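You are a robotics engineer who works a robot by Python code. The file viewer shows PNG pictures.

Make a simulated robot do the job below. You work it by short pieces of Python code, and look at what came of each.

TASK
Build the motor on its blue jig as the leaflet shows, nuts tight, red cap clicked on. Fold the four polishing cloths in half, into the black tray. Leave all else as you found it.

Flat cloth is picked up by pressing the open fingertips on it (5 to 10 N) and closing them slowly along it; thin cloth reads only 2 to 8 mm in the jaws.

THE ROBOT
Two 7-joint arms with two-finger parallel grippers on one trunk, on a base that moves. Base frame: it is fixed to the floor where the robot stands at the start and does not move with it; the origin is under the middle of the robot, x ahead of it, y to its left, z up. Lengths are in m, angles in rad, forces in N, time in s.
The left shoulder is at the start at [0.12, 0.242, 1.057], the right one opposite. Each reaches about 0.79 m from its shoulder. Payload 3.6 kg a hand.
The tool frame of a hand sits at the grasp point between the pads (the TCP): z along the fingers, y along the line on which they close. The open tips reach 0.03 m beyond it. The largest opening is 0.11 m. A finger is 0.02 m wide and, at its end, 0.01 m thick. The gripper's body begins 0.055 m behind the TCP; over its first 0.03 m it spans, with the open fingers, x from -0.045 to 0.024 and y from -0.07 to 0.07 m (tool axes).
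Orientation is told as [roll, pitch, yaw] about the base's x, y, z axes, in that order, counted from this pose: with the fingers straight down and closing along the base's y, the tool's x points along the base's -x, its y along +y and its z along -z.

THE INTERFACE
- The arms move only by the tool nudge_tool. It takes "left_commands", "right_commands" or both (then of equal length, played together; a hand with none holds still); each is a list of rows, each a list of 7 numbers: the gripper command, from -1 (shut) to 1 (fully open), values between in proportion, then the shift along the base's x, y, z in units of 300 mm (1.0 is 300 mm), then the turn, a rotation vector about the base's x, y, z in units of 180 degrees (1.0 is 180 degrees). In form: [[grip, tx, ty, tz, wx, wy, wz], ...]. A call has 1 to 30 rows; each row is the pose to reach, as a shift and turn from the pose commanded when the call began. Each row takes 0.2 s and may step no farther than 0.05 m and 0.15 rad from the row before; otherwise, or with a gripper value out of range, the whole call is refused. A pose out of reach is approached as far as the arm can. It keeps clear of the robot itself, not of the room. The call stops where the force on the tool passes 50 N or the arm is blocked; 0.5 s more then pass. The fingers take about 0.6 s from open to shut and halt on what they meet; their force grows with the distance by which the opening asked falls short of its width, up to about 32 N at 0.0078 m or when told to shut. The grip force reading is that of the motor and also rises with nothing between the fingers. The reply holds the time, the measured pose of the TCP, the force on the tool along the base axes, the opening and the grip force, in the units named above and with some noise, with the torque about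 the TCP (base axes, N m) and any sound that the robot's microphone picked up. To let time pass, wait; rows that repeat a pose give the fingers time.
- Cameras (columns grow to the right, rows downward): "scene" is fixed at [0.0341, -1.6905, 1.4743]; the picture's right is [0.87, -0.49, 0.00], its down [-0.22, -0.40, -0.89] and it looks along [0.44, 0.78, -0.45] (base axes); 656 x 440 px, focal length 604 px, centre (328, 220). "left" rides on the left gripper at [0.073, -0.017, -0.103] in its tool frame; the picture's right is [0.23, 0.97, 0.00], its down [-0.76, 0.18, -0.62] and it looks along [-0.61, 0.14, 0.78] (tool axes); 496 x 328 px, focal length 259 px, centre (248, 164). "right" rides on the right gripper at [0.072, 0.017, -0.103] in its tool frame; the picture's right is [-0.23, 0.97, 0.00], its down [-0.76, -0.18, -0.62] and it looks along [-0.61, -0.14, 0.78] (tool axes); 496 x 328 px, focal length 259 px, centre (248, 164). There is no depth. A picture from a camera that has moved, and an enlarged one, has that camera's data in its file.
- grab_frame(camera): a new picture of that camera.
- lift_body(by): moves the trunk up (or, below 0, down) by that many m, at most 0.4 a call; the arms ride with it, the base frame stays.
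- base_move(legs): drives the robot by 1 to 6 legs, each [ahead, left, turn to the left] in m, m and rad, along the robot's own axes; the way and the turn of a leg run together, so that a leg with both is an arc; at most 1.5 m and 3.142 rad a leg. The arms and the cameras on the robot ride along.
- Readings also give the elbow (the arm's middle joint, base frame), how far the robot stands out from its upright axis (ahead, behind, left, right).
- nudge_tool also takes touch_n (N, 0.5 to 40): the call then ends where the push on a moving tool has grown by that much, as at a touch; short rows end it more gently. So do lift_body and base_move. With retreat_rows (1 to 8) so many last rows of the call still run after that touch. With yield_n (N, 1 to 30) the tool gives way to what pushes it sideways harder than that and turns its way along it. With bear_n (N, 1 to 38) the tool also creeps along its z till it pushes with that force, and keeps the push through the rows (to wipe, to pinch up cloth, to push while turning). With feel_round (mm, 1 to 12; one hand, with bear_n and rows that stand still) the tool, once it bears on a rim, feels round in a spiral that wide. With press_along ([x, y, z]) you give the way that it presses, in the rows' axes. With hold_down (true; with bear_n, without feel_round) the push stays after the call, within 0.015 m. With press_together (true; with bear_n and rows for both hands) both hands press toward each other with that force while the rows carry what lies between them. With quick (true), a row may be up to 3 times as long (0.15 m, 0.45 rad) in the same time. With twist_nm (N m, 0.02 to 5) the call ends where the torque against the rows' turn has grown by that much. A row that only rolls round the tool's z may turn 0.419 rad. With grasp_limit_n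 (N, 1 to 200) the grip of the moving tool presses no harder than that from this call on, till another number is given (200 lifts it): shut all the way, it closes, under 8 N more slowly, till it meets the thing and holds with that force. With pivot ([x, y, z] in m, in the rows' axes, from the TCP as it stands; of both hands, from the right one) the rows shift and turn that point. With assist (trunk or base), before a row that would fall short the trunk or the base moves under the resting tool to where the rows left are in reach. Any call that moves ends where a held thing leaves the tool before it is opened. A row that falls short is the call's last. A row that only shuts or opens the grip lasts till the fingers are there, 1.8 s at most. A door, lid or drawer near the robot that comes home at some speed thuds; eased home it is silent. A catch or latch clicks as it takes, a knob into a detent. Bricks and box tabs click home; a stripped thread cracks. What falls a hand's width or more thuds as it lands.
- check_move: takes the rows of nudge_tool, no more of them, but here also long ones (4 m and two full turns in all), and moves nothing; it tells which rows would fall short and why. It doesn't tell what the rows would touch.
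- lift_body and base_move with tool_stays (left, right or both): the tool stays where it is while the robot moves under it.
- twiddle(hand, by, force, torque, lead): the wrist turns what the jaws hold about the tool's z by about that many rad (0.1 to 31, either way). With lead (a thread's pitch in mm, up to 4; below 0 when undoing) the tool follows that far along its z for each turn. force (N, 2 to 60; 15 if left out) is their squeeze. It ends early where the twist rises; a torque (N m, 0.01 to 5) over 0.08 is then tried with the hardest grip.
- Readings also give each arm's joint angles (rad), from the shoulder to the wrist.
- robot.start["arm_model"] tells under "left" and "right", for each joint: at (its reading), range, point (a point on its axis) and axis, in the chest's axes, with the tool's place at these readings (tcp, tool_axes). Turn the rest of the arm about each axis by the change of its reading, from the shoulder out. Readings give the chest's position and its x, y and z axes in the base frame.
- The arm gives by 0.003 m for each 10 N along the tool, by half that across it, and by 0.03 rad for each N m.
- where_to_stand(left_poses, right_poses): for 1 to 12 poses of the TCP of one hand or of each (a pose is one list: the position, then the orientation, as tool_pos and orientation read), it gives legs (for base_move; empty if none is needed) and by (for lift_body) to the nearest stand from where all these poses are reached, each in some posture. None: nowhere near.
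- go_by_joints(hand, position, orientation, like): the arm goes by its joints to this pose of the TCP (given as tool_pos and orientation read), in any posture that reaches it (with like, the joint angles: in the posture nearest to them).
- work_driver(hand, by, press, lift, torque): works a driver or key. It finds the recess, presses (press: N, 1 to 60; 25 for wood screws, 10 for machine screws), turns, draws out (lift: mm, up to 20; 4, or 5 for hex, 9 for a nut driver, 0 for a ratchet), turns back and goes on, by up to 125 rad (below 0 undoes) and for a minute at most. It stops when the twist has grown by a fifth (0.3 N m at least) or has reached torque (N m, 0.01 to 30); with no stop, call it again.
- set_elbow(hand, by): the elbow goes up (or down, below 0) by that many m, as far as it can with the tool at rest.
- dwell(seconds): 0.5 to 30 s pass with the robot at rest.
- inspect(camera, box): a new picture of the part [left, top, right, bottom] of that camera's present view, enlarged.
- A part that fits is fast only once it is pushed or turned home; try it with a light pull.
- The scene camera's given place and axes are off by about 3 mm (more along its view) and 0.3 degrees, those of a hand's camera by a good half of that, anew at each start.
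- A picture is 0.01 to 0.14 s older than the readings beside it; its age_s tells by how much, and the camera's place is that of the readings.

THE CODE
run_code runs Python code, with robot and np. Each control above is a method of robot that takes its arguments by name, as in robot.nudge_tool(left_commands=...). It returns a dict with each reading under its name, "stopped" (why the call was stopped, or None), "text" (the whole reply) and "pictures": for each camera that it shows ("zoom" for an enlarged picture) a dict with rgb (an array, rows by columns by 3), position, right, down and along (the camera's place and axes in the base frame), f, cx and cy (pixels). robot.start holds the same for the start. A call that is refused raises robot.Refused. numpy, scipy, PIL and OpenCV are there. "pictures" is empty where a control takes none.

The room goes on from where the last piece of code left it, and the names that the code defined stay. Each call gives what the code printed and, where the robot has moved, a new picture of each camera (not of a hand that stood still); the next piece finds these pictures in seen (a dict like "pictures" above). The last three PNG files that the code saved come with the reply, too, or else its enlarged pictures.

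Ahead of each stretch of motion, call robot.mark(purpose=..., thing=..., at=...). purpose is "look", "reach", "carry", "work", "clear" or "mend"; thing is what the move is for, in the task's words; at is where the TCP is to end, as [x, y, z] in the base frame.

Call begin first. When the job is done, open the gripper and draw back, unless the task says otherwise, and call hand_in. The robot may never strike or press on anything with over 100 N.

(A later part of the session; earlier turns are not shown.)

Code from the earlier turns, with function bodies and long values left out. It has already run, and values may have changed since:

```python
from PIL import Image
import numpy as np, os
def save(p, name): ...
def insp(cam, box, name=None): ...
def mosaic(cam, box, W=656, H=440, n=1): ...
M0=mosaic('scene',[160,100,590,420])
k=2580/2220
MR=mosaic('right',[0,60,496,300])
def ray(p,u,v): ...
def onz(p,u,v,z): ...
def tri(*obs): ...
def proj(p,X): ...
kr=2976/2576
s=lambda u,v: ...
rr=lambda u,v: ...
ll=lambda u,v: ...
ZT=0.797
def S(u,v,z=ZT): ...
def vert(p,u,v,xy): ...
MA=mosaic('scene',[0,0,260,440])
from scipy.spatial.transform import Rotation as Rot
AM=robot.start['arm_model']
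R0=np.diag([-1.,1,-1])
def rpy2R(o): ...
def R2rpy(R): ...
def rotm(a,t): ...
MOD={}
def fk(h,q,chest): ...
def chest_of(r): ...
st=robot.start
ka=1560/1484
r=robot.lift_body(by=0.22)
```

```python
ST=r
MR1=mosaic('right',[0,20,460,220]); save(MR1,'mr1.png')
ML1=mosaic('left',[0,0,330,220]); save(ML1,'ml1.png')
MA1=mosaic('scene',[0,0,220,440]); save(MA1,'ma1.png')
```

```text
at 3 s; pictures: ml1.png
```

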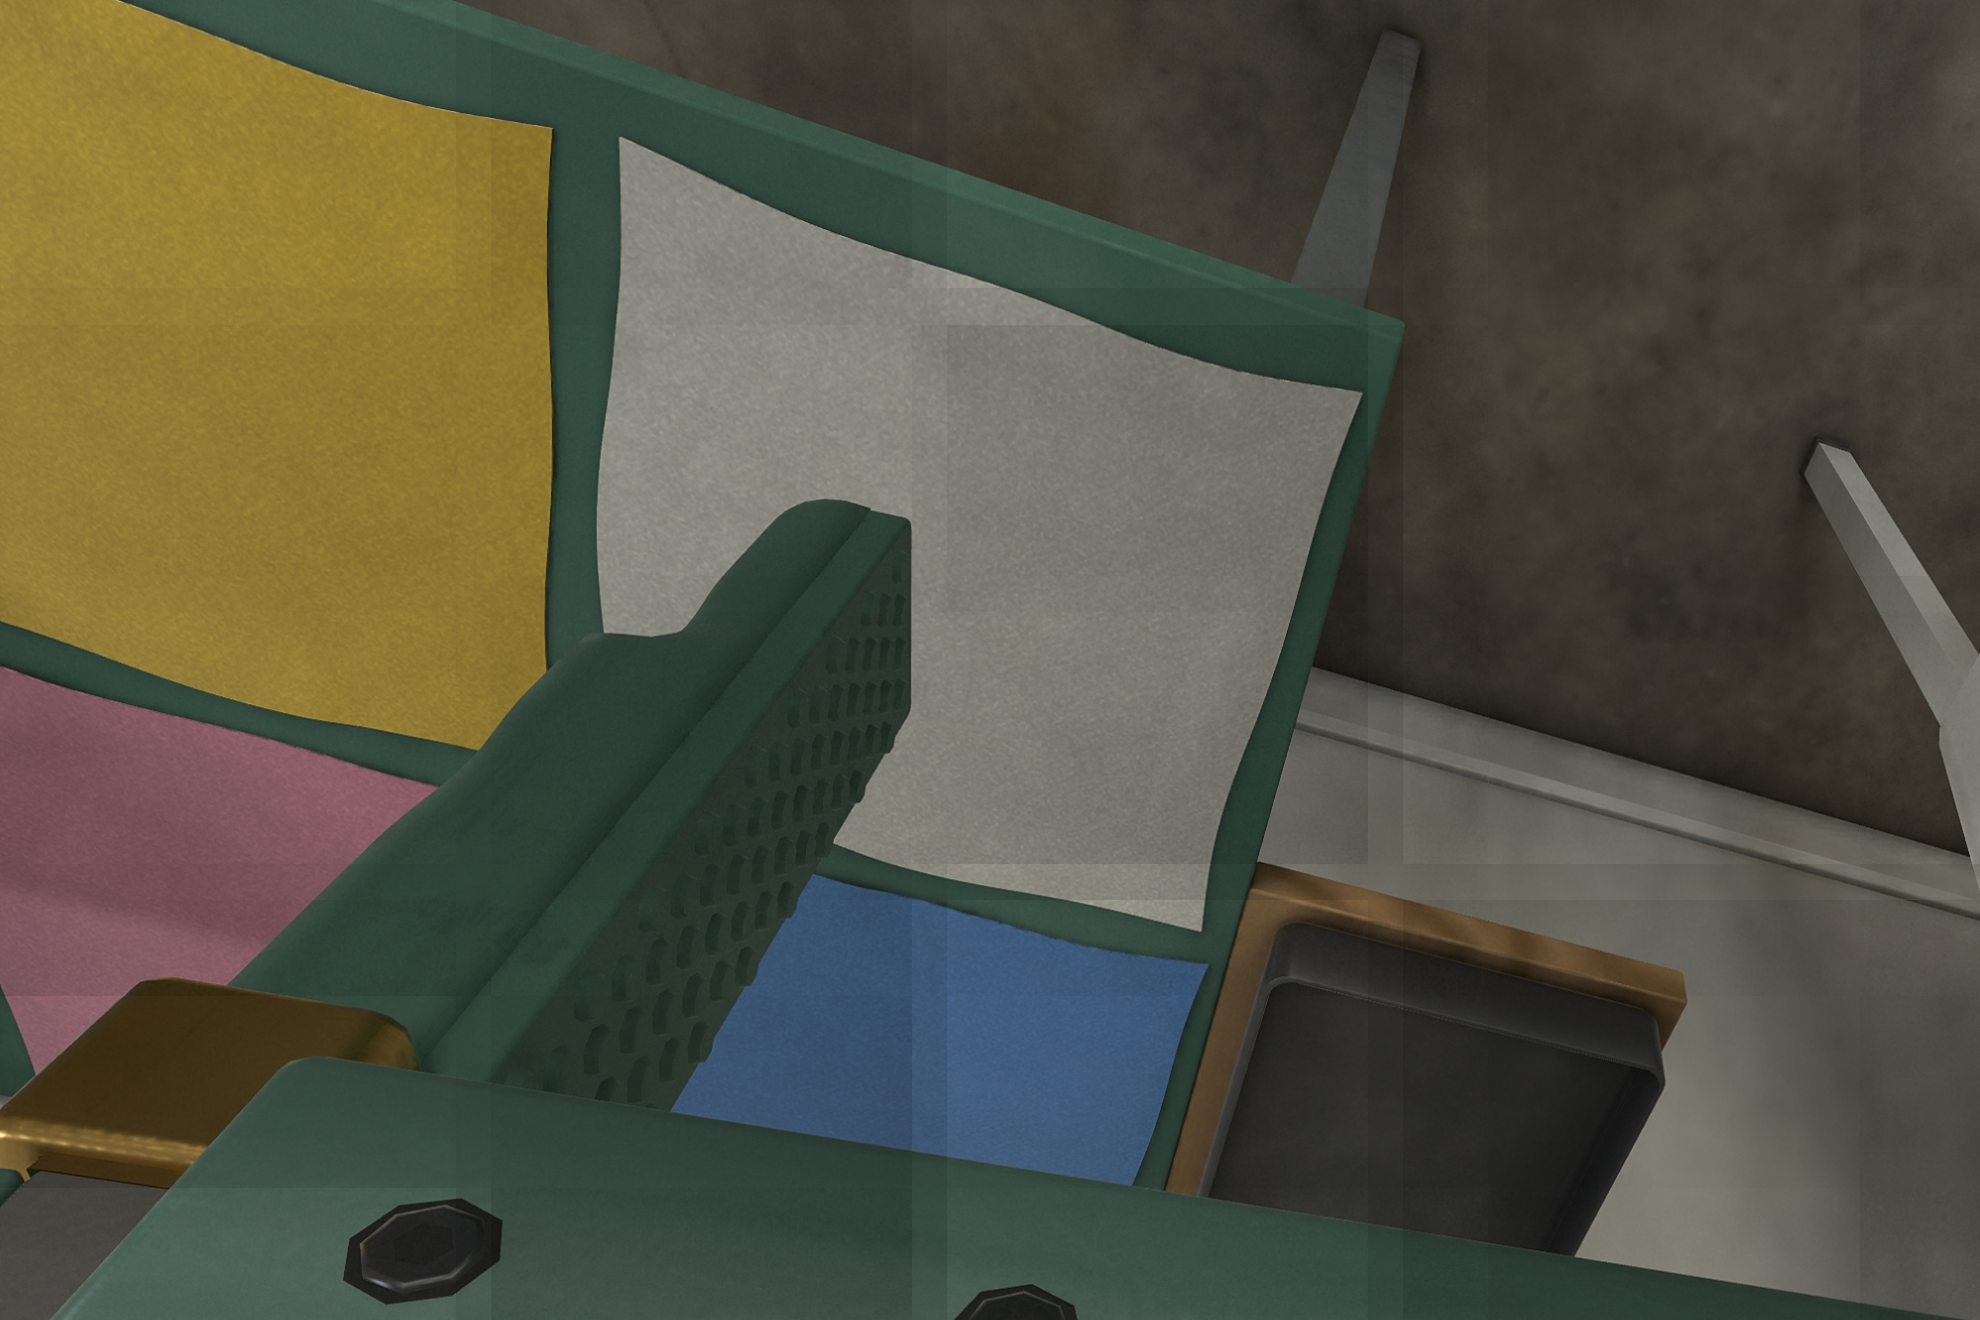

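View /workdir/runs/start0/mr1.png

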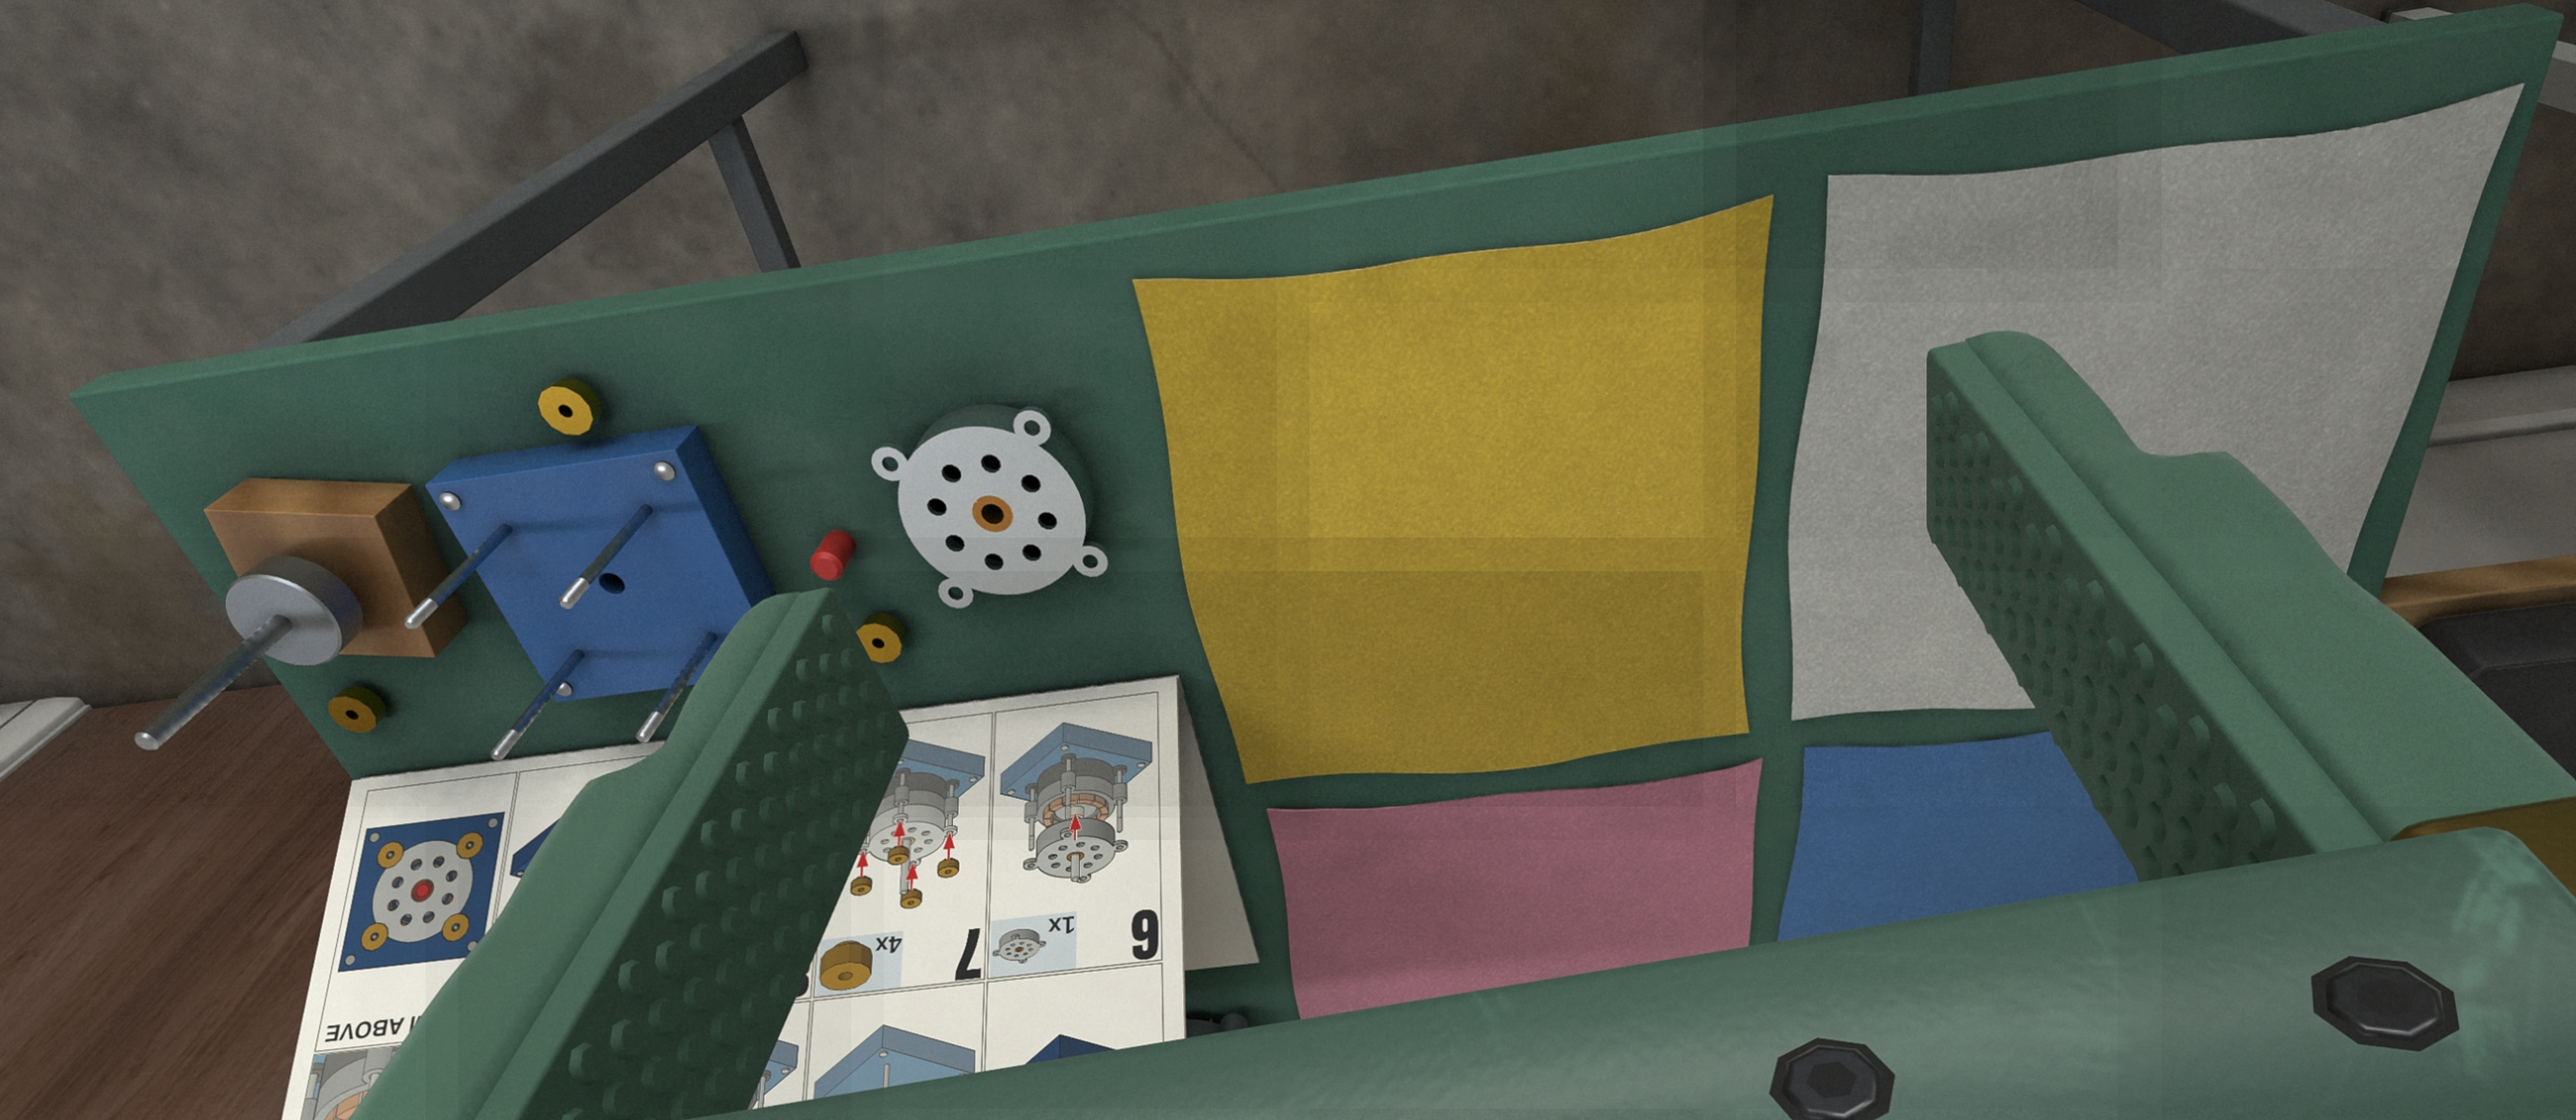

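View /workdir/runs/start0/ma1.png

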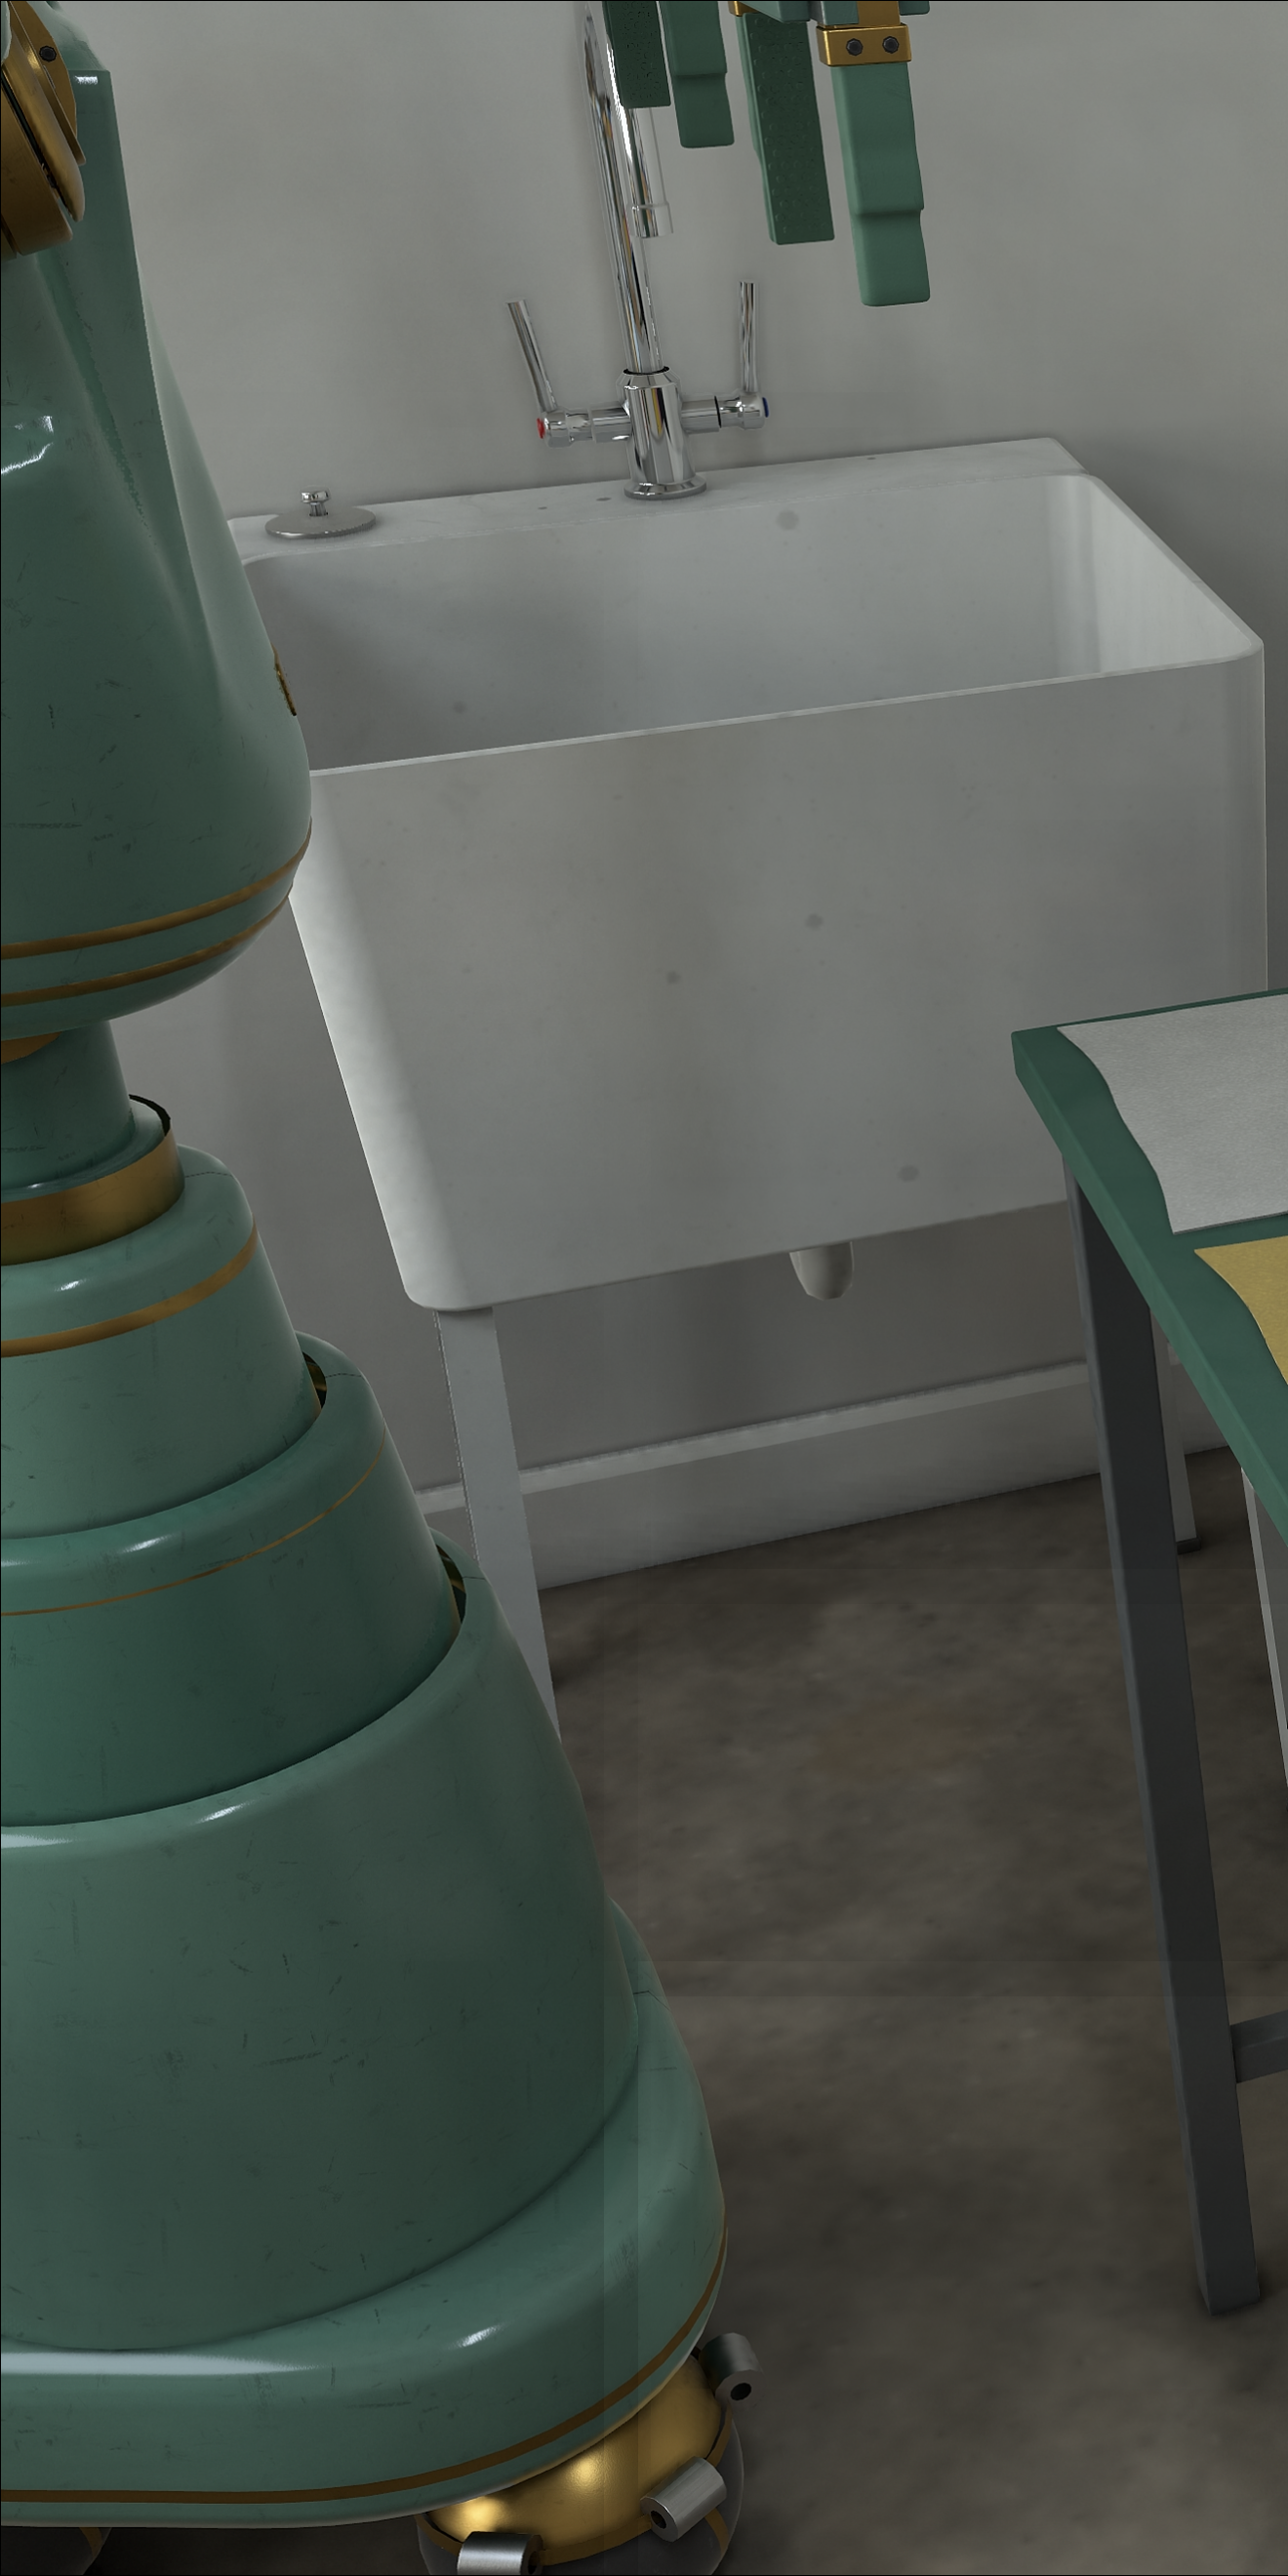

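```python
ka1=1320/1288; k1=2760/2576
for (u,v) in [(110,75),(150,300),(230,530),(310,790),(290,900),(220,975),(105,1025),(170,1110),(235,1170),(295,1335),(365,1385),(430,1530),(490,1590)]:
    P=vert(MA1,u*ka1,v*ka1,[0,0]); print((u,v),P,round(np.hypot(P[0],P[1]),3))
r1=lambda u,v:(MR1,u*k1,v*k1)
F={}
for n,a,b in [('nut1',(595,1102),(565,411)),('nut2',(1143,1293),(351,715)),('nut3',(816,907),(878,643)),('cap',(716,920),(826,566)),
  ('grey',(608,830),(992,513)),('gE1',(643,778),(1090,560)),('gE2',(714,845),(955,593)),('gE3',(572,887),(888,463)),('gE4',(505,818),(1031,427)),
  ('hole',(792,1042),(611,582)),('tFL',(674,839),(567,603)),('tFR',(742,923),(412,624)),('tBR',(909,883),(498,754)),('tBL',(835,799),(643,737)),
  ('shaft',(885,941),(146,742)),('rotortop',(885,1162),(279,621)),('blkFR',(806,1318),(205,509)),('blkFL',(759,1189),(375,516)),('tableFR',(741,1543),(71,398)),('leafR',(1303,1334),(352,780)),('leafL',(787,760),(1175,679))]:
    X,e=tri(s(*a),r1(*b)); F[n]=X; print(n,X,e)
print('stator ear',onz(MR1,1235*k1,1017*k1,0.825),'plate corner',onz(MR1,1259*k1,963*k1,0.8))
print('leg foot',onz(MR1,795*k1,32*k1,0),onz(MR1,807*k1,67*k1,0))
print('pink',onz(MR1,1267*k1,809*k1,ZT),onz(MR1,1762*k1,758*k1,ZT),'yellow BR',onz(MR1,1247*k1,783*k1,ZT))
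# rotor sizes
sc=lambda P:(P-M0['position'])@M0['along']/M0['f']*k
print('rotor d',(952-817)*sc(F['rotortop']),'shaft d',(898-873)*sc(F['shaft']),'stud d',(750-735)*sc(F['tFR']),'nut d',(1175-1111)*sc(F['nut2']),'cap d',(734-698)*sc(F['cap']),'bell d',(704-513)*sc(F['grey']), 'spacer d',(1810-1765)*sc(np.array([0.819,-1.003,0.81])))
```

```text
(110, 75) [ 0.1292 -0.0073  1.2591] 0.129
(150, 300) [ 0.1255 -0.0068  1.169 ] 0.126
(230, 530) [ 0.1366 -0.0083  1.0701] 0.137
(310, 790) [ 0.1458 -0.0097  0.9508] 0.146
(290, 900) [ 0.1279 -0.0071  0.9007] 0.128
(220, 975) [ 0.0927 -0.0032  0.8696] 0.093
(105, 1025) [ 0.0419 -0.0002  0.8543] 0.042
(170, 1110) [ 0.0594 -0.0009  0.8087] 0.059
(235, 1170) [ 0.08   -0.0022  0.7741] 0.08
(295, 1335) [ 0.0887 -0.0029  0.6852] 0.089
(365, 1385) [ 0.1137 -0.0054  0.6525] 0.114
(430, 1530) [ 0.1279 -0.0071  0.5675] 0.128
(490, 1590) [ 0.1489 -0.0102  0.5277] 0.149
nut1 [ 0.401  -0.8372  0.8088] [0.0009, 0.0009]
nut2 [ 0.514  -1.0219  0.808 ] [0.0006, 0.0006]
nut3 [ 0.5329 -0.7611  0.8091] [0.001, 0.001]
cap [ 0.4878 -0.7618  0.8171] [0.0006, 0.0006]
grey [ 0.4795 -0.6812  0.8186] [0.001, 0.001]
gE1 [ 0.5105 -0.6489  0.818 ] [0.0007, 0.0007]
gE2 [ 0.5122 -0.7122  0.8181] [0.0009, 0.0009]
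gE3 [ 0.4484 -0.7141  0.8185] [0.001, 0.001]
gE4 [ 0.447  -0.6509  0.8181] [0.0011, 0.0011]
hole [ 0.4722 -0.8541  0.8208] [0.0006, 0.0006]
tFL [ 0.4439 -0.8202  0.8978] [0.0011, 0.0011]
tFR [ 0.4389 -0.8824  0.8983] [0.0007, 0.0007]
tBR [ 0.5014 -0.8876  0.898 ] [0.0004, 0.0004]
tBL [ 0.5065 -0.825   0.8987] [0.0007, 0.0007]
shaft [ 0.4438 -0.9723  0.9401] [0.0006, 0.0006]
rotortop [ 0.4433 -0.9732  0.8552] [0.0004, 0.0004]
blkFR [ 0.4014 -0.9963  0.8245] [0.0005, 0.0005]
blkFL [ 0.4197 -0.9297  0.8245] [0.0009, 0.0009]
tableFR [ 0.3535 -1.0447  0.7926] [0.0013, 0.0013]
leafR [ 0.5537 -1.0564  0.7991] [0.0002, 0.0002]
leafL [ 0.5864 -0.6372  0.8009] [0.0021, 0.0021]
stator ear [ 0.7933 -0.6676  0.825 ] plate corner [ 0.7798 -0.6516  0.8   ]
leg foot [ 0.3732 -0.9954  0.    ] [ 0.4003 -0.9981  0.    ]
pink [ 0.6777 -0.618   0.797 ] [ 0.7031 -0.3685  0.797 ] yellow BR [ 0.6592 -0.6233  0.797 ]
rotor d 0.0439941912992625 shaft d 0.00784580343398784 stud d 0.005123872566042805 nut d 0.021152102584271335 cap d 0.014050315662047806 bell d 0.07811774067509583 spacer d 0.016987886657753054
at 3 s; pictures: none, as the robot has not moved
```

```python
import time
TA=-0.080
T0=np.array([0.352,-1.047]); TU=np.array([np.cos(TA),np.sin(TA)]); TV=np.array([-np.sin(TA),np.cos(TA)])
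def uv(P): P=np.asarray(P,float); d=P[...,:2]-T0; return np.stack([d@TU,d@TV]+([P[...,2]] if P.shape[-1]>2 else []),-1)
def xy(u,v,z=None):
    p=T0+u*TU+v*TV
    return p if z is None else np.array([p[0],p[1],z])
def Rz(a): return rotm([0,0,1],a)
def chest_at(x,y,hd,L):
    th=max(0.285-0.945*L,0); c=np.array([0.356*np.sin(th)+0.0025,0,1.062+L])
    return (Rz(hd)@c+[x,y,0], Rz(hd)@rotm([0,1,0],th))
def toolR(yaw,pitch=0,roll=0): return Rz(yaw)@rotm([0,1,0],pitch)@rotm([1,0,0],roll)@R0
def rv(R):
    return Rot.from_matrix(R).as_rotvec()
def jac(p,pts,axs):
    return np.vstack([np.cross(axs,p-pts).T,axs.T])
def ik(h,chest,P,R,q0,it=60,marg=0.0):
    q=np.array(q0,float); rng=MOD[h]['rng']
    for i in range(it):
        p,Rc,pts,axs=fk(h,q,chest); e=np.r_[P-p,0.3*rv(R@Rc.T)]
        if np.linalg.norm(e)<2e-4: return q,True
        J=jac(p,pts,axs); J[3:]*=0.3
        dq=J.T@np.linalg.solve(J@J.T+0.0004*np.eye(6),e)
        dq*=min(1,0.5/np.abs(dq).max())
        q=np.clip(q+dq,rng[:,0]+marg,rng[:,1]-marg)
    return q,False
def jmargin(h,q): rng=MOD[h]['rng']; return np.minimum(q-rng[:,0],rng[:,1]-q)
# leaflet as point cloud
LB=np.array([[0.204+0.151*a,v,0.80+0.257*a] for a in np.linspace(0,1,25) for v in np.linspace(0.005,0.43,44)])
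GU=np.array([[0.394-0.04*a,v,0.80+0.25*a] for a in np.linspace(0,1,20) for v in np.linspace(0.085,0.35,28)])
from scipy.spatial import cKDTree
OBS=cKDTree(np.vstack([LB,GU]))
UW=0.562
def spheres(h,q,chest):
    p,R,pts,axs=fk(h,q,chest); L=[]
    for a in np.linspace(0.3,1,6): L.append((pts[1]+(pts[3]-pts[1])*a,0.06,'upper'))
    L.append((pts[4],0.052,'fore'))
    for a in np.linspace(0,1,10): L.append((pts[4]+(pts[5]-pts[4])*a,0.043,'fore'))
    L.append((pts[5],0.055,'wrist'))
    for z in (-0.16,-0.13): L.append((p+R@[0,0,z],0.043,'flange'))
    for y in (-0.052,0,0.052):
        for z in (-0.07,-0.10): L.append((p+R@[0,y,z],0.03,'body'))
    L.append((p+R@[-0.035,0,-0.09],0.022,'box'))
    L.append((p+R@[0.085,0.02 if h=='right' else -0.02,-0.117],0.027,'cam'))
    return L
def clear(h,q,chest,detail=False):
    L=spheres(h,q,chest); C=uv(np.array([l[0] for l in L])); rad=np.array([l[1] for l in L])
    d=OBS.query(C)[0]-rad; w=UW-C[:,0]-rad
    if detail: return (round(d.min(),3),L[d.argmin()][2],round(w.min(),3),L[w.argmin()][2])
    return min(d.min(),w.min())
def bodyclear(h,q,chest):
    L=spheres(h,q,chest)[3:]; C=(np.array([l[0] for l in L])-chest[0])@chest[1]; rad=np.array([l[1] for l in L])
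    z=np.clip(C[:,2],-0.33,0.3); return (np.sqrt(C[:,0]**2+C[:,1]**2+(C[:,2]-z)**2)-0.145-rad).min()
rs=np.random.RandomState(0)
def allsol(h,chest,P,R,n=40):
    out=[]; rng=MOD[h]['rng']
    for i in range(n):
        q,ok=ik(h,chest,P,R,rs.uniform(rng[:,0],rng[:,1]),it=50,marg=0.1)
        if ok: out.append(q)
    return out
t=time.time()
b=xy(-0.15,0.35); ch=chest_at(b[0],b[1],0.7,0.22)
for yaw in (np.pi/2,-np.pi/2):
    sol=allsol('right',ch,xy(0.461,0.174,0.832),toolR(TA+yaw),60)
    sol.sort(key=lambda q:-clear('right',q,ch))
    for q in sol[:14]: print(round(yaw,2),np.round(q,2),clear('right',q,ch,True),uv(fk('right',q,ch)[2][3]).round(2))
print(time.time()-t)
print('wheel',onz(MA1,590*ka1,2520*ka1,0.07),onz(MA1,60*ka1,2540*ka1,0.07), 'base side',onz(MA1,100*ka1,2525*ka1,0.12))
```

```text
1.57 [ 1.59  0.36  2.47  1.48 -1.39 -0.81 -2.43] (np.float64(0.001), 'body', np.float64(0.019), 'body') [0.35 0.32 1.24]
1.57 [ 1.59  1.34 -2.47  1.48 -1.65  0.73  2.25] (np.float64(0.001), 'body', np.float64(0.019), 'body') [0.33 0.06 1.25]
1.57 [1.59 0.36 2.47 1.48 1.33 0.81 0.29] (np.float64(0.001), 'body', np.float64(0.019), 'body') [0.35 0.32 1.24]
1.57 [ 0.09  1.32 -0.61  1.48  1.65 -1.14 -0.42] (np.float64(0.001), 'body', np.float64(0.019), 'body') [0.28 0.02 1.19]
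1.57 [ 0.39  1.39 -1.01  1.48  1.7  -1.03 -0.43] (np.float64(0.001), 'body', np.float64(0.019), 'body') [0.3  0.03 1.21]
1.57 [ 0.78  1.41 -1.47  1.48 -1.9   0.94  2.19] (np.float64(0.001), 'body', np.float64(0.019), 'body') [0.31 0.03 1.22]
1.57 [1.29 0.11 2.07 1.48 1.56 1.31 0.22] (np.float64(0.001), 'fore', np.float64(0.019), 'body') [0.3  0.37 1.16]
1.57 [ 0.45  1.39 -1.08  1.48  1.7  -1.02 -0.44] (np.float64(0.001), 'body', np.float64(0.019), 'body') [0.3  0.03 1.21]
1.57 [ 0.14  0.37  0.67  1.48  1.02 -2.18 -0.69] (np.float64(-0.036), 'fore', np.float64(0.019), 'body') [0.17 0.15 1.  ]
1.57 [0.08 0.44 0.59 1.48 2.76 2.14 1.03] (np.float64(-0.036), 'fore', np.float64(0.019), 'body') [0.18 0.13 1.  ]
1.57 [ 0.08  0.44  0.58  1.48  1.11 -2.13 -0.63] (np.float64(-0.036), 'fore', np.float64(0.019), 'body') [0.18 0.12 1.01]
1.57 [ 1.06  0.02  1.8   1.48 -0.52 -1.6  -1.95] (np.float64(-0.036), 'fore', np.float64(0.019), 'body') [0.26 0.37 1.1 ]
1.57 [ 0.19  0.31  0.74  1.48  0.93 -2.21 -0.76] (np.float64(-0.037), 'fore', np.float64(0.019), 'body') [0.17 0.17 0.99]
1.57 [-0.13  0.88  0.15  1.48 -2.76  1.71  1.66] (np.float64(-0.037), 'fore', np.float64(0.019), 'body') [0.22 0.03 1.08]
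-1.57 [ 1.59  0.36  2.47  1.48 -1.39 -0.81  0.71] (np.float64(0.001), 'body', np.float64(0.019), 'body') [0.35 0.32 1.24]
-1.57 [ 1.59  1.34 -2.47  1.48 -1.65  0.73 -0.89] (np.float64(0.001), 'body', np.float64(0.019), 'body') [0.33 0.06 1.25]
-1.57 [ 1.59  0.36  2.47  1.48  1.33  0.81 -2.85] (np.float64(0.001), 'body', np.float64(0.019), 'body') [0.35 0.32 1.24]
-1.57 [ 1.59  1.34 -2.47  1.48 -1.65  0.73 -0.89] (np.float64(0.001), 'body', np.float64(0.019), 'body') [0.33 0.06 1.25]
-1.57 [ 1.17  1.4  -1.93  1.48  1.78 -0.86  2.67] (np.float64(0.001), 'body', np.float64(0.019), 'body') [0.31 0.04 1.24]
-1.57 [ 0.61  1.4  -1.27  1.48 -1.94  0.98 -0.96] (np.float64(0.001), 'body', np.float64(0.019), 'body') [0.3  0.03 1.22]
-1.57 [ 0.86  1.41 -1.56  1.48 -1.88  0.92 -0.94] (np.float64(0.001), 'body', np.float64(0.019), 'body') [0.31 0.04 1.23]
-1.57 [ 0.14  1.34 -0.67  1.48  1.66 -1.12  2.72] (np.float64(0.001), 'body', np.float64(0.019), 'body') [0.29 0.02 1.19]
-1.57 [ 1.52  1.36 -2.36  1.48  1.84 -0.76  2.64] (np.float64(0.001), 'body', np.float64(0.019), 'body') [0.32 0.06 1.25]
-1.57 [ 1.49  1.36 -2.33  1.48  1.84 -0.77  2.64] (np.float64(0.001), 'body', np.float64(0.019), 'body') [0.32 0.06 1.25]
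-1.57 [ 0.93  1.41 -1.65  1.48  1.75 -0.91  2.69] (np.float64(0.001), 'body', np.float64(0.019), 'body') [0.31 0.04 1.23]
-1.57 [ 1.18  0.06  1.94  1.48 -0.69 -1.46  1.06] (np.float64(-0.021), 'fore', np.float64(0.019), 'body') [0.28 0.37 1.13]
-1.57 [-0.14  1.12 -0.13  1.48  1.54 -1.42  2.73] (np.float64(-0.023), 'fore', np.float64(0.019), 'body') [0.25 0.01 1.14]
-1.57 [ 1.03  0.02  1.76  1.48 -0.47 -1.64  1.23] (np.float64(-0.035), 'fore', np.float64(0.019), 'body') [0.26 0.37 1.1 ]
0.9151566028594971
wheel [ 0.0903 -0.1781  0.07  ] [-0.1509 -0.0584  0.07  ] base side [-0.126  -0.1155  0.12  ]
at 3 s; pictures: none, as the robot has not moved
```

```python
def nullvec(h,q,ch):
    p,R,pts,axs=fk(h,q,ch); return np.linalg.svd(jac(p,pts,axs))[2][-1]
def selfmotion(h,ch,P,R,q0,step=0.2,n=30):
    out=[q0]
    for sg in (1,-1):
        q=q0.copy(); nprev=sg*nullvec(h,q,ch)
        for i in range(n):
            nv=nullvec(h,q,ch); nv*=np.sign(nv@nprev); nprev=nv
            q2=q+step*nv
            if jmargin(h,q2).min()<0.02: break
            q2,ok=ik(h,ch,P,R,q2,it=8)
            if not ok: break
            q=q2; out.append(q)
    return out
def armclear(h,q,ch):
    L=[l for l in spheres(h,q,ch) if l[2] in('upper','fore')]; C=uv(np.array([l[0] for l in L])); rad=np.array([l[1] for l in L])
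    return min((OBS.query(C)[0]-rad).min(),(UW-C[:,0]-rad).min())
SEED={'right':[np.array([0.45,1.39,-1.08,1.48,1.7,-1.02,-0.44]),np.array([0.0,1.5,-0.3,2.0,2.0,-1.5,0.5])]}
SEED['left']=[q*np.array([1,1,-1,1,-1,-1,-1]) for q in SEED['right']]
def best(h,ch,P,R):
    bs=-9;bq=None
    for q0 in SEED[h]:
        q,ok=ik(h,ch,P,R,q0,it=40,marg=0.03)
        if not ok: continue
        for q in selfmotion(h,ch,P,R,q,0.3,8):
            m=jmargin(h,q); m[3]=min(MOD[h]['rng'][3,1]-q[3],q[3]-0.3)
            sc_=min(m.min()/0.3,armclear(h,q,ch)/0.035,bodyclear(h,q,ch)/0.04,1.5)
            if sc_>bs: bs,bq=sc_,q
        break
    return bs,bq
def targets(h):
    y=np.pi/2 if h=='right' else -np.pi/2
    return [('jigtop',0.105,0.2,1.0,0),('spacer',0.464,0.083,0.829,y),('stator',0.47,0.39,0.84,y),('bell',0.461,0.174,0.832,y),('jig',0.105,0.2,0.855,0),
     ('nutFL',0.073,0.232,0.93,0),('nutFR',0.073,0.168,0.93,0),('nut1',0.032,0.213,0.83,0),('rotor',0.086,0.081,1.0,0),('grey',0.098,0.375,0.83,0),('statorup',0.47,0.39,1.12,y),('spacerup',0.464,0.083,1.12,y)]
t=time.time(); res=[]
import itertools
for L,hd,bu,bv in itertools.product((0.22,0.3,0.36),(0.0,0.5,1.0,1.4),(-0.16,),(0.1,0.2,0.3,0.4,0.5,0.6)):
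    b=xy(bu,bv); ch=chest_at(b[0],b[1],TA+hd,L); scs=[]
    for n,u,v,z,y in targets('right'):
        scs.append(best('right',ch,xy(u,v,z),toolR(TA+y))[0])
        if scs[-1]<-1: break
    res.append((min(scs),L,hd,bu,bv,np.round(scs,1)))
    if time.time()-t>50: print('cut'); break
res.sort(key=lambda a:-a[0])
for a in res[:15]: print(a)
print(time.time()-t)
```

```text
(-9, 0.22, 0.0, -0.16, 0.1, array([ 0.7, -9. ]))
(-9, 0.22, 0.0, -0.16, 0.2, array([-0.2, -9. ]))
(-9, 0.22, 0.0, -0.16, 0.3, array([ 0.2, -9. ]))
(-9, 0.22, 0.0, -0.16, 0.4, array([-9]))
(-9, 0.22, 0.0, -0.16, 0.5, array([-9]))
(-9, 0.22, 0.0, -0.16, 0.6, array([ 0.5, -9. ]))
(-9, 0.22, 0.5, -0.16, 0.1, array([-9]))
(-9, 0.22, 0.5, -0.16, 0.2, array([-9]))
(-9, 0.22, 0.5, -0.16, 0.3, array([-9]))
(-9, 0.22, 0.5, -0.16, 0.4, array([-9]))
(-9, 0.22, 0.5, -0.16, 0.5, array([-9]))
(-9, 0.22, 0.5, -0.16, 0.6, array([ 0.1, -9. ]))
(-9, 0.22, 1.0, -0.16, 0.1, array([-9]))
(-9, 0.22, 1.0, -0.16, 0.2, array([-9]))
(-9, 0.22, 1.0, -0.16, 0.3, array([-9]))
1.5805609226226807
at 3 s; pictures: none, as the robot has not moved
```

```python
def best2(h,ch,P,R,n=8,obst=True):
    bs=-9;bq=None; rng=MOD[h]['rng']
    seeds=SEED[h]+[rs.uniform(rng[:,0],rng[:,1]) for i in range(n)]
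    found=0
    for q0 in seeds:
        q,ok=ik(h,ch,P,R,q0,it=30,marg=0.03)
        if not ok: continue
        for q in selfmotion(h,ch,P,R,q,0.3,8):
            m=jmargin(h,q); m[3]=min(rng[3,1]-q[3],q[3]-0.3); m[6]=1
            sc_=min(m.min()/0.3,bodyclear(h,q,ch)/0.04,1.5)
            if obst: sc_=min(sc_,armclear(h,q,ch)/0.035)
            if sc_>bs: bs,bq=sc_,q
        found+=1
        if bs>=1.5 or found>=3: break
    return bs,bq
t=time.time()
for L,z in ((0.22,0.86),(0.22,1.0),(0.33,1.0)):
    ch=chest_at(0,0,0,L); print('L',L,'z',z,' cols y from +0.1 to -0.8')
    for x in (0.55,0.45,0.35,0.25,0.15,0.05,-0.05):
        print('%5.2f'%x,' '.join('%4.1f'%best2('right',ch,np.array([x,y,z]),toolR(0),4,False)[0] for y in np.arange(0.1,-0.81,-0.1)))
print(time.time()-t)
```

```text
L 0.22 z 0.86  cols y from +0.1 to -0.8
 0.55 -9.0  0.1  1.5  1.5  1.5  1.5 -9.0 -9.0 -9.0 -9.0
 0.45  0.5  1.5  1.5  1.5  1.5  1.5  1.5  1.3 -9.0 -9.0
 0.35  1.0  1.5  1.5  1.5  1.5  1.5  1.5  1.5  0.7 -9.0
 0.25  0.7 -0.3  0.1  0.8  0.9  1.3  1.5  1.5  1.5 -9.0
 0.15 -1.0 -2.8 -1.8  0.2  0.2  0.7  1.5  1.5  1.5 -9.0
 0.05 -2.7 -4.1 -2.7 -9.0 -9.0  0.5  1.3  1.5  1.5 -9.0
-0.05 -2.6 -3.7 -2.6 -0.4  0.2  0.7  1.5  1.5  1.5 -9.0
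L 0.22 z 1.0  cols y from +0.1 to -0.8
 0.55 -9.0  1.3  1.5  1.5  1.5  1.5  1.5 -9.0 -9.0 -9.0
 0.45  0.9  1.5  1.5  1.5  1.5  1.5  1.5  1.5 -9.0 -9.0
 0.35  1.1  1.5  1.3  0.9  1.0  1.4  1.5  1.5  1.5 -9.0
 0.25  0.5 -0.6 -0.1 -9.0 -9.0  0.4  1.2  1.5  1.5  0.3
 0.15 -1.1 -9.0 -9.0 -9.0 -9.0 -9.0  0.6  1.5  1.5  1.5
 0.05 -9.0 -9.0 -9.0 -9.0 -9.0 -9.0  0.4  0.9  1.5  1.5
-0.05 -9.0 -3.4 -9.0 -9.0 -9.0 -9.0  0.6  1.4  1.5  1.5
L 0.33 z 1.0  cols y from +0.1 to -0.8
 0.55 -9.0 -9.0  1.4  1.5  1.5  1.2 -9.0 -9.0 -9.0 -9.0
 0.45  0.4  1.5  1.5  1.5  1.5  1.5  1.5  0.8 -9.0 -9.0
 0.35  1.0  1.5  1.5  1.5  1.5  1.5  1.5  1.5  0.4 -9.0
 0.25  0.7 -0.2  0.2  0.8  0.9  1.3  1.5  1.5  1.5 -9.0
 0.15 -0.9 -2.7 -1.8 -9.0 -9.0  0.6  1.4  1.5  1.5 -9.0
 0.05 -2.7 -3.8 -9.0 -9.0 -9.0  0.2  1.1  1.5  1.5  0.8
-0.05 -2.6 -3.7 -2.6 -9.0 -9.0  0.3  1.2  1.5  1.5  0.5
5.820141077041626
at 3 s; pictures: none, as the robot has not moved
```

```python
t=time.time()
for L in (0.22,0.28):
  for hd in (0.6,0.8,1.0):
    for bv in (0.2,0.3,0.4,0.5):
        b=xy(-0.17,bv); ch=chest_at(b[0],b[1],TA+hd,L)
        P=xy(0.461,0.174,0.832); R=toolR(TA+np.pi/2)
        q,ok=ik('right',ch,P,R,SEED['right'][0],it=60,marg=0.03)
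        if not ok: print(L,hd,bv,'no'); continue
        fam=selfmotion('right',ch,P,R,q,0.1,25)
        fam.sort(key=lambda q:fk('right',q,ch)[2][3][2])
        cl=np.array([armclear('right',q,ch) for q in fam]); i=cl.argmax()
        ez=np.array([fk('right',q,ch)[2][3][2] for q in fam])
        print(L,hd,bv,'best clr %.3f'%cl[i],fam[i].round(2),'elbow',uv(fk('right',fam[i],ch)[2][3]).round(2),'ok elbow z>',ez[cl>0.02].min().round(2) if (cl>0.02).any() else None)
```

```text
0.22 0.6 0.2 best clr 0.034 [ 1.56  0.62 -2.49  1.1   2.29 -0.81 -0.48] elbow [0.32 0.04 1.23] ok elbow z> 1.19
0.22 0.6 0.3 best clr 0.033 [ 1.58  0.86 -2.49  1.23  2.17 -0.76 -0.59] elbow [0.31 0.06 1.24] ok elbow z> 1.21
0.22 0.6 0.4 best clr 0.028 [ 1.59  1.06 -2.53  1.22  2.22 -0.73 -0.84] elbow [0.29 0.1  1.25] ok elbow z> 1.23
0.22 0.6 0.5 best clr 0.020 [ 1.5   1.21 -2.48  1.08  2.4  -0.77 -1.19] elbow [0.27 0.16 1.24] ok elbow z> 1.24
0.22 0.8 0.2 best clr 0.045 [ 1.62  0.95 -2.53  1.33  2.07 -0.72 -0.35] elbow [0.35 0.04 1.25] ok elbow z> 1.18
0.22 0.8 0.3 best clr 0.039 [ 1.61  1.21 -2.5   1.4   1.97 -0.72 -0.5 ] elbow [0.33 0.06 1.25] ok elbow z> 1.21
0.22 0.8 0.4 best clr 0.031 [ 1.59  1.41 -2.51  1.35  2.06 -0.71 -0.8 ] elbow [0.3  0.1  1.25] ok elbow z> 1.23
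0.22 0.8 0.5 best clr 0.026 [ 1.44  1.5  -2.47  1.17  2.39 -0.69 -1.27] elbow [0.28 0.18 1.25] ok elbow z> 1.24
0.22 1.0 0.2 best clr 0.049 [ 1.63  1.3  -2.52  1.49  1.87 -0.71 -0.26] elbow [0.36 0.03 1.26] ok elbow z> 1.18
0.22 1.0 0.3 best clr 0.040 [ 1.61  1.55 -2.5   1.5   1.85 -0.71 -0.49] elbow [0.33 0.06 1.26] ok elbow z> 1.21
0.22 1.0 0.4 best clr 0.047 [-0.83  1.76 -0.53  1.4   2.8  -0.36 -1.47] elbow [0.35 0.19 1.29] ok elbow z> 1.26
0.22 1.0 0.5 no
0.28 0.6 0.2 best clr 0.020 [ 1.24  0.41 -2.54  0.61  2.69 -0.86 -0.79] elbow [0.27 0.08 1.22] ok elbow z> 1.22
0.28 0.6 0.3 best clr 0.028 [ 1.3   0.65 -2.54  0.84  2.57 -0.72 -0.91] elbow [0.29 0.11 1.24] ok elbow z> 1.22
0.28 0.6 0.4 best clr 0.026 [ 1.25  0.85 -2.5   0.85  2.61 -0.7  -1.14] elbow [0.28 0.15 1.25] ok elbow z> 1.24
0.28 0.6 0.5 best clr 0.018 [ 1.09  0.96 -2.37  0.66  2.81 -0.8  -1.45] elbow [0.26 0.21 1.23] ok elbow z> None
0.28 0.8 0.2 best clr 0.039 [ 1.32  0.76 -2.5   0.99  2.38 -0.65 -0.63] elbow [0.32 0.07 1.26] ok elbow z> 1.21
0.28 0.8 0.3 best clr 0.040 [ 1.31  0.98 -2.5   1.1   2.33 -0.58 -0.79] elbow [0.32 0.1  1.27] ok elbow z> 1.22
0.28 0.8 0.4 best clr 0.037 [ 1.24  1.14 -2.51  1.06  2.55 -0.54 -1.16] elbow [0.31 0.15 1.27] ok elbow z> 1.24
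0.28 0.8 0.5 best clr 0.028 [ 0.92  1.24 -2.24  0.85  2.82 -0.65 -1.54] elbow [0.29 0.21 1.25] ok elbow z> 1.24
0.28 1.0 0.2 best clr 0.048 [ 1.34  1.05 -2.54  1.2   2.22 -0.51 -0.55] elbow [0.36 0.08 1.28] ok elbow z> 1.2
0.28 1.0 0.3 best clr 0.047 [ 1.26  1.26 -2.5   1.24  2.27 -0.45 -0.81] elbow [0.35 0.12 1.28] ok elbow z> 1.22
0.28 1.0 0.4 best clr 0.044 [ 1.11  1.36 -2.51  1.15  2.79 -0.41 -1.43] elbow [0.34 0.18 1.28] ok elbow z> 1.24
0.28 1.0 0.5 best clr 0.032 [-0.18  1.38 -1.13  0.9   2.83 -0.62 -1.65] elbow [0.3  0.23 1.26] ok elbow z> 1.24
at 3 s; pictures: none, as the robot has not moved
```

```python
def leg_to(cur,tgt):
    th=tgt[2]-cur[2]; d=Rz(-cur[2])[:2,:2]@(np.array(tgt[:2])-np.array(cur[:2]))
    if abs(th)>1e-4:
        V=np.array([[np.sin(th),-(1-np.cos(th))],[1-np.cos(th),np.sin(th)]])/th; d=np.linalg.solve(V,d)
    return [float(d[0]),float(d[1]),float(th)]
def upd(r):
    global ST
    ST=r; return r
def brief(r,h='right'):
    print('t',r['time'],'stopped',r['stopped'],'| pos',np.array(r[h+'_tool_pos']),'uv',uv(r[h+'_tool_pos']),'ori',np.array(r[h+'_orientation']),'F',r[h+'_force'],'M',r[h+'_moment'],'w',r[h+'_grip_width'],'gf',r[h+'_grasp_force'])
    print('   q',np.array(r[h+'_joint angles']),'elbow',uv(r[h+'_elbow']).round(3),'chest',np.array(r['chest position']),'base',r['robot x, y, heading'])
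    ex=[l for l in r['text'].split('\n') if not l.startswith(('time','left_','right_','trunk travel','robot x','stands out','chest'))]
    if ex: print('   ',ex)
def drive(u,v,hd,purpose,thing,h='right',**kw):
    b=xy(u,v); cur=ST['robot x, y, heading']; tgt=[b[0],b[1],TA+hd]
    p=np.array(ST[h+'_tool_pos']); pe=Rz(tgt[2]-cur[2])@(p-[cur[0],cur[1],0])+[b[0],b[1],0]
    robot.mark(purpose=purpose,thing=thing,at=[float(a) for a in pe])
    r=upd(robot.base_move(legs=[leg_to(cur,tgt)],**kw)); brief(r,h); print('   wanted',np.array(tgt)); return r
r=drive(-0.165,0.28,0.9,'reach','black end bell'); print(r['text'])
```

```text
t 9.7 stopped None | pos [ 0.7814 -0.8353  1.2757] uv [0.4111 0.2453 1.2757] ori [ 0.007 -0.002  0.843] F [-0.3, 0.2, 0.1] M [-0.02, -0.03, -0.01] w 0.1099 gf 0.1
   q [ 0.304  2.382 -0.283  1.888  2.84  -1.644  0.515] elbow [0.227 0.024 1.502] chest [ 0.2376 -0.731   1.2816] base [0.2183, -0.7537, 0.838]
    ['cut short: leg 1']
   wanted [ 0.2099 -0.7547  0.82  ]
time: 9.7
left_tool_pos: [0.4943, -0.5398, 1.2604]
left_orientation: [0.003, 0.005, 0.838]
left_force: [-0.2, 0.2, -0.2]
left_moment: [-0.02, -0.02, 0.0]
left_grip_width: 0.1099
left_grasp_force: 0.0
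left_joint angles: [2.356, 0.017, -1.768, 1.613, 2.801, -1.689, 1.97]
left_elbow: [0.249, -0.391, 1.4791]
right_tool_pos: [0.7814, -0.8353, 1.2757]
right_orientation: [0.007, -0.002, 0.843]
right_force: [-0.3, 0.2, 0.1]
right_moment: [-0.02, -0.03, -0.01]
right_grip_width: 0.1099
right_grasp_force: 0.1
right_joint angles: [0.304, 2.382, -0.283, 1.888, 2.84, -1.644, 0.515]
right_elbow: [0.58, -1.0409, 1.5021]
trunk travel left (down, up): [-0.395, 0.368]
robot x, y, heading: [0.2183, -0.7537, 0.838]
stands out: [0.4, 0.28, 0.3, 0.55]
chest position: [0.2376, -0.731, 1.2816]
chest axes: [[0.6648, 0.7431, -0.0762], [-0.7453, 0.6668, -0.0004], [0.0505, 0.0571, 0.9971]]
cut short: leg 1
at 10 s; pictures: scene, right, left
```

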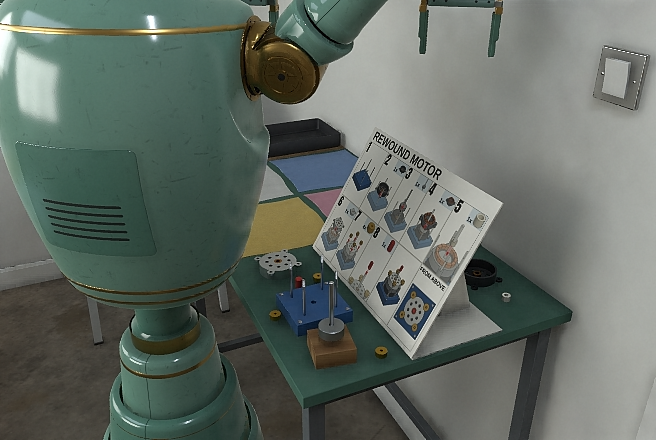

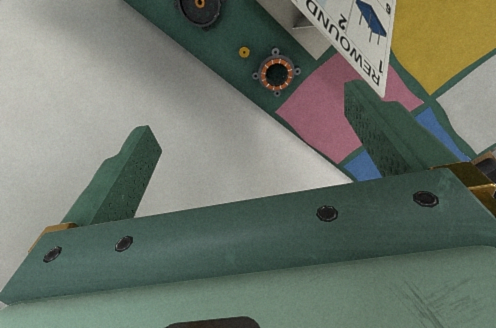

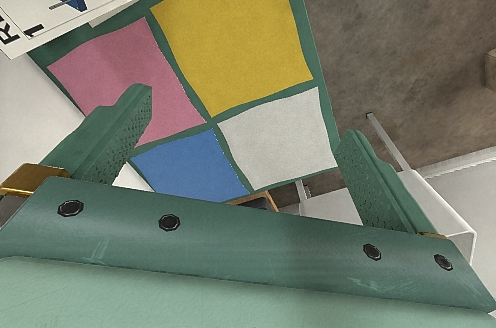

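```python
MR2=mosaic('right',[110,0,410,150]); save(MR2,'mr2.png')
ML2=mosaic('left',[20,0,400,220]); save(ML2,'ml2.png')
Image.fromarray(MR2['rgb']).save('a.png')
```

```text
at 10 s; pictures: mr2.png, a.png
```

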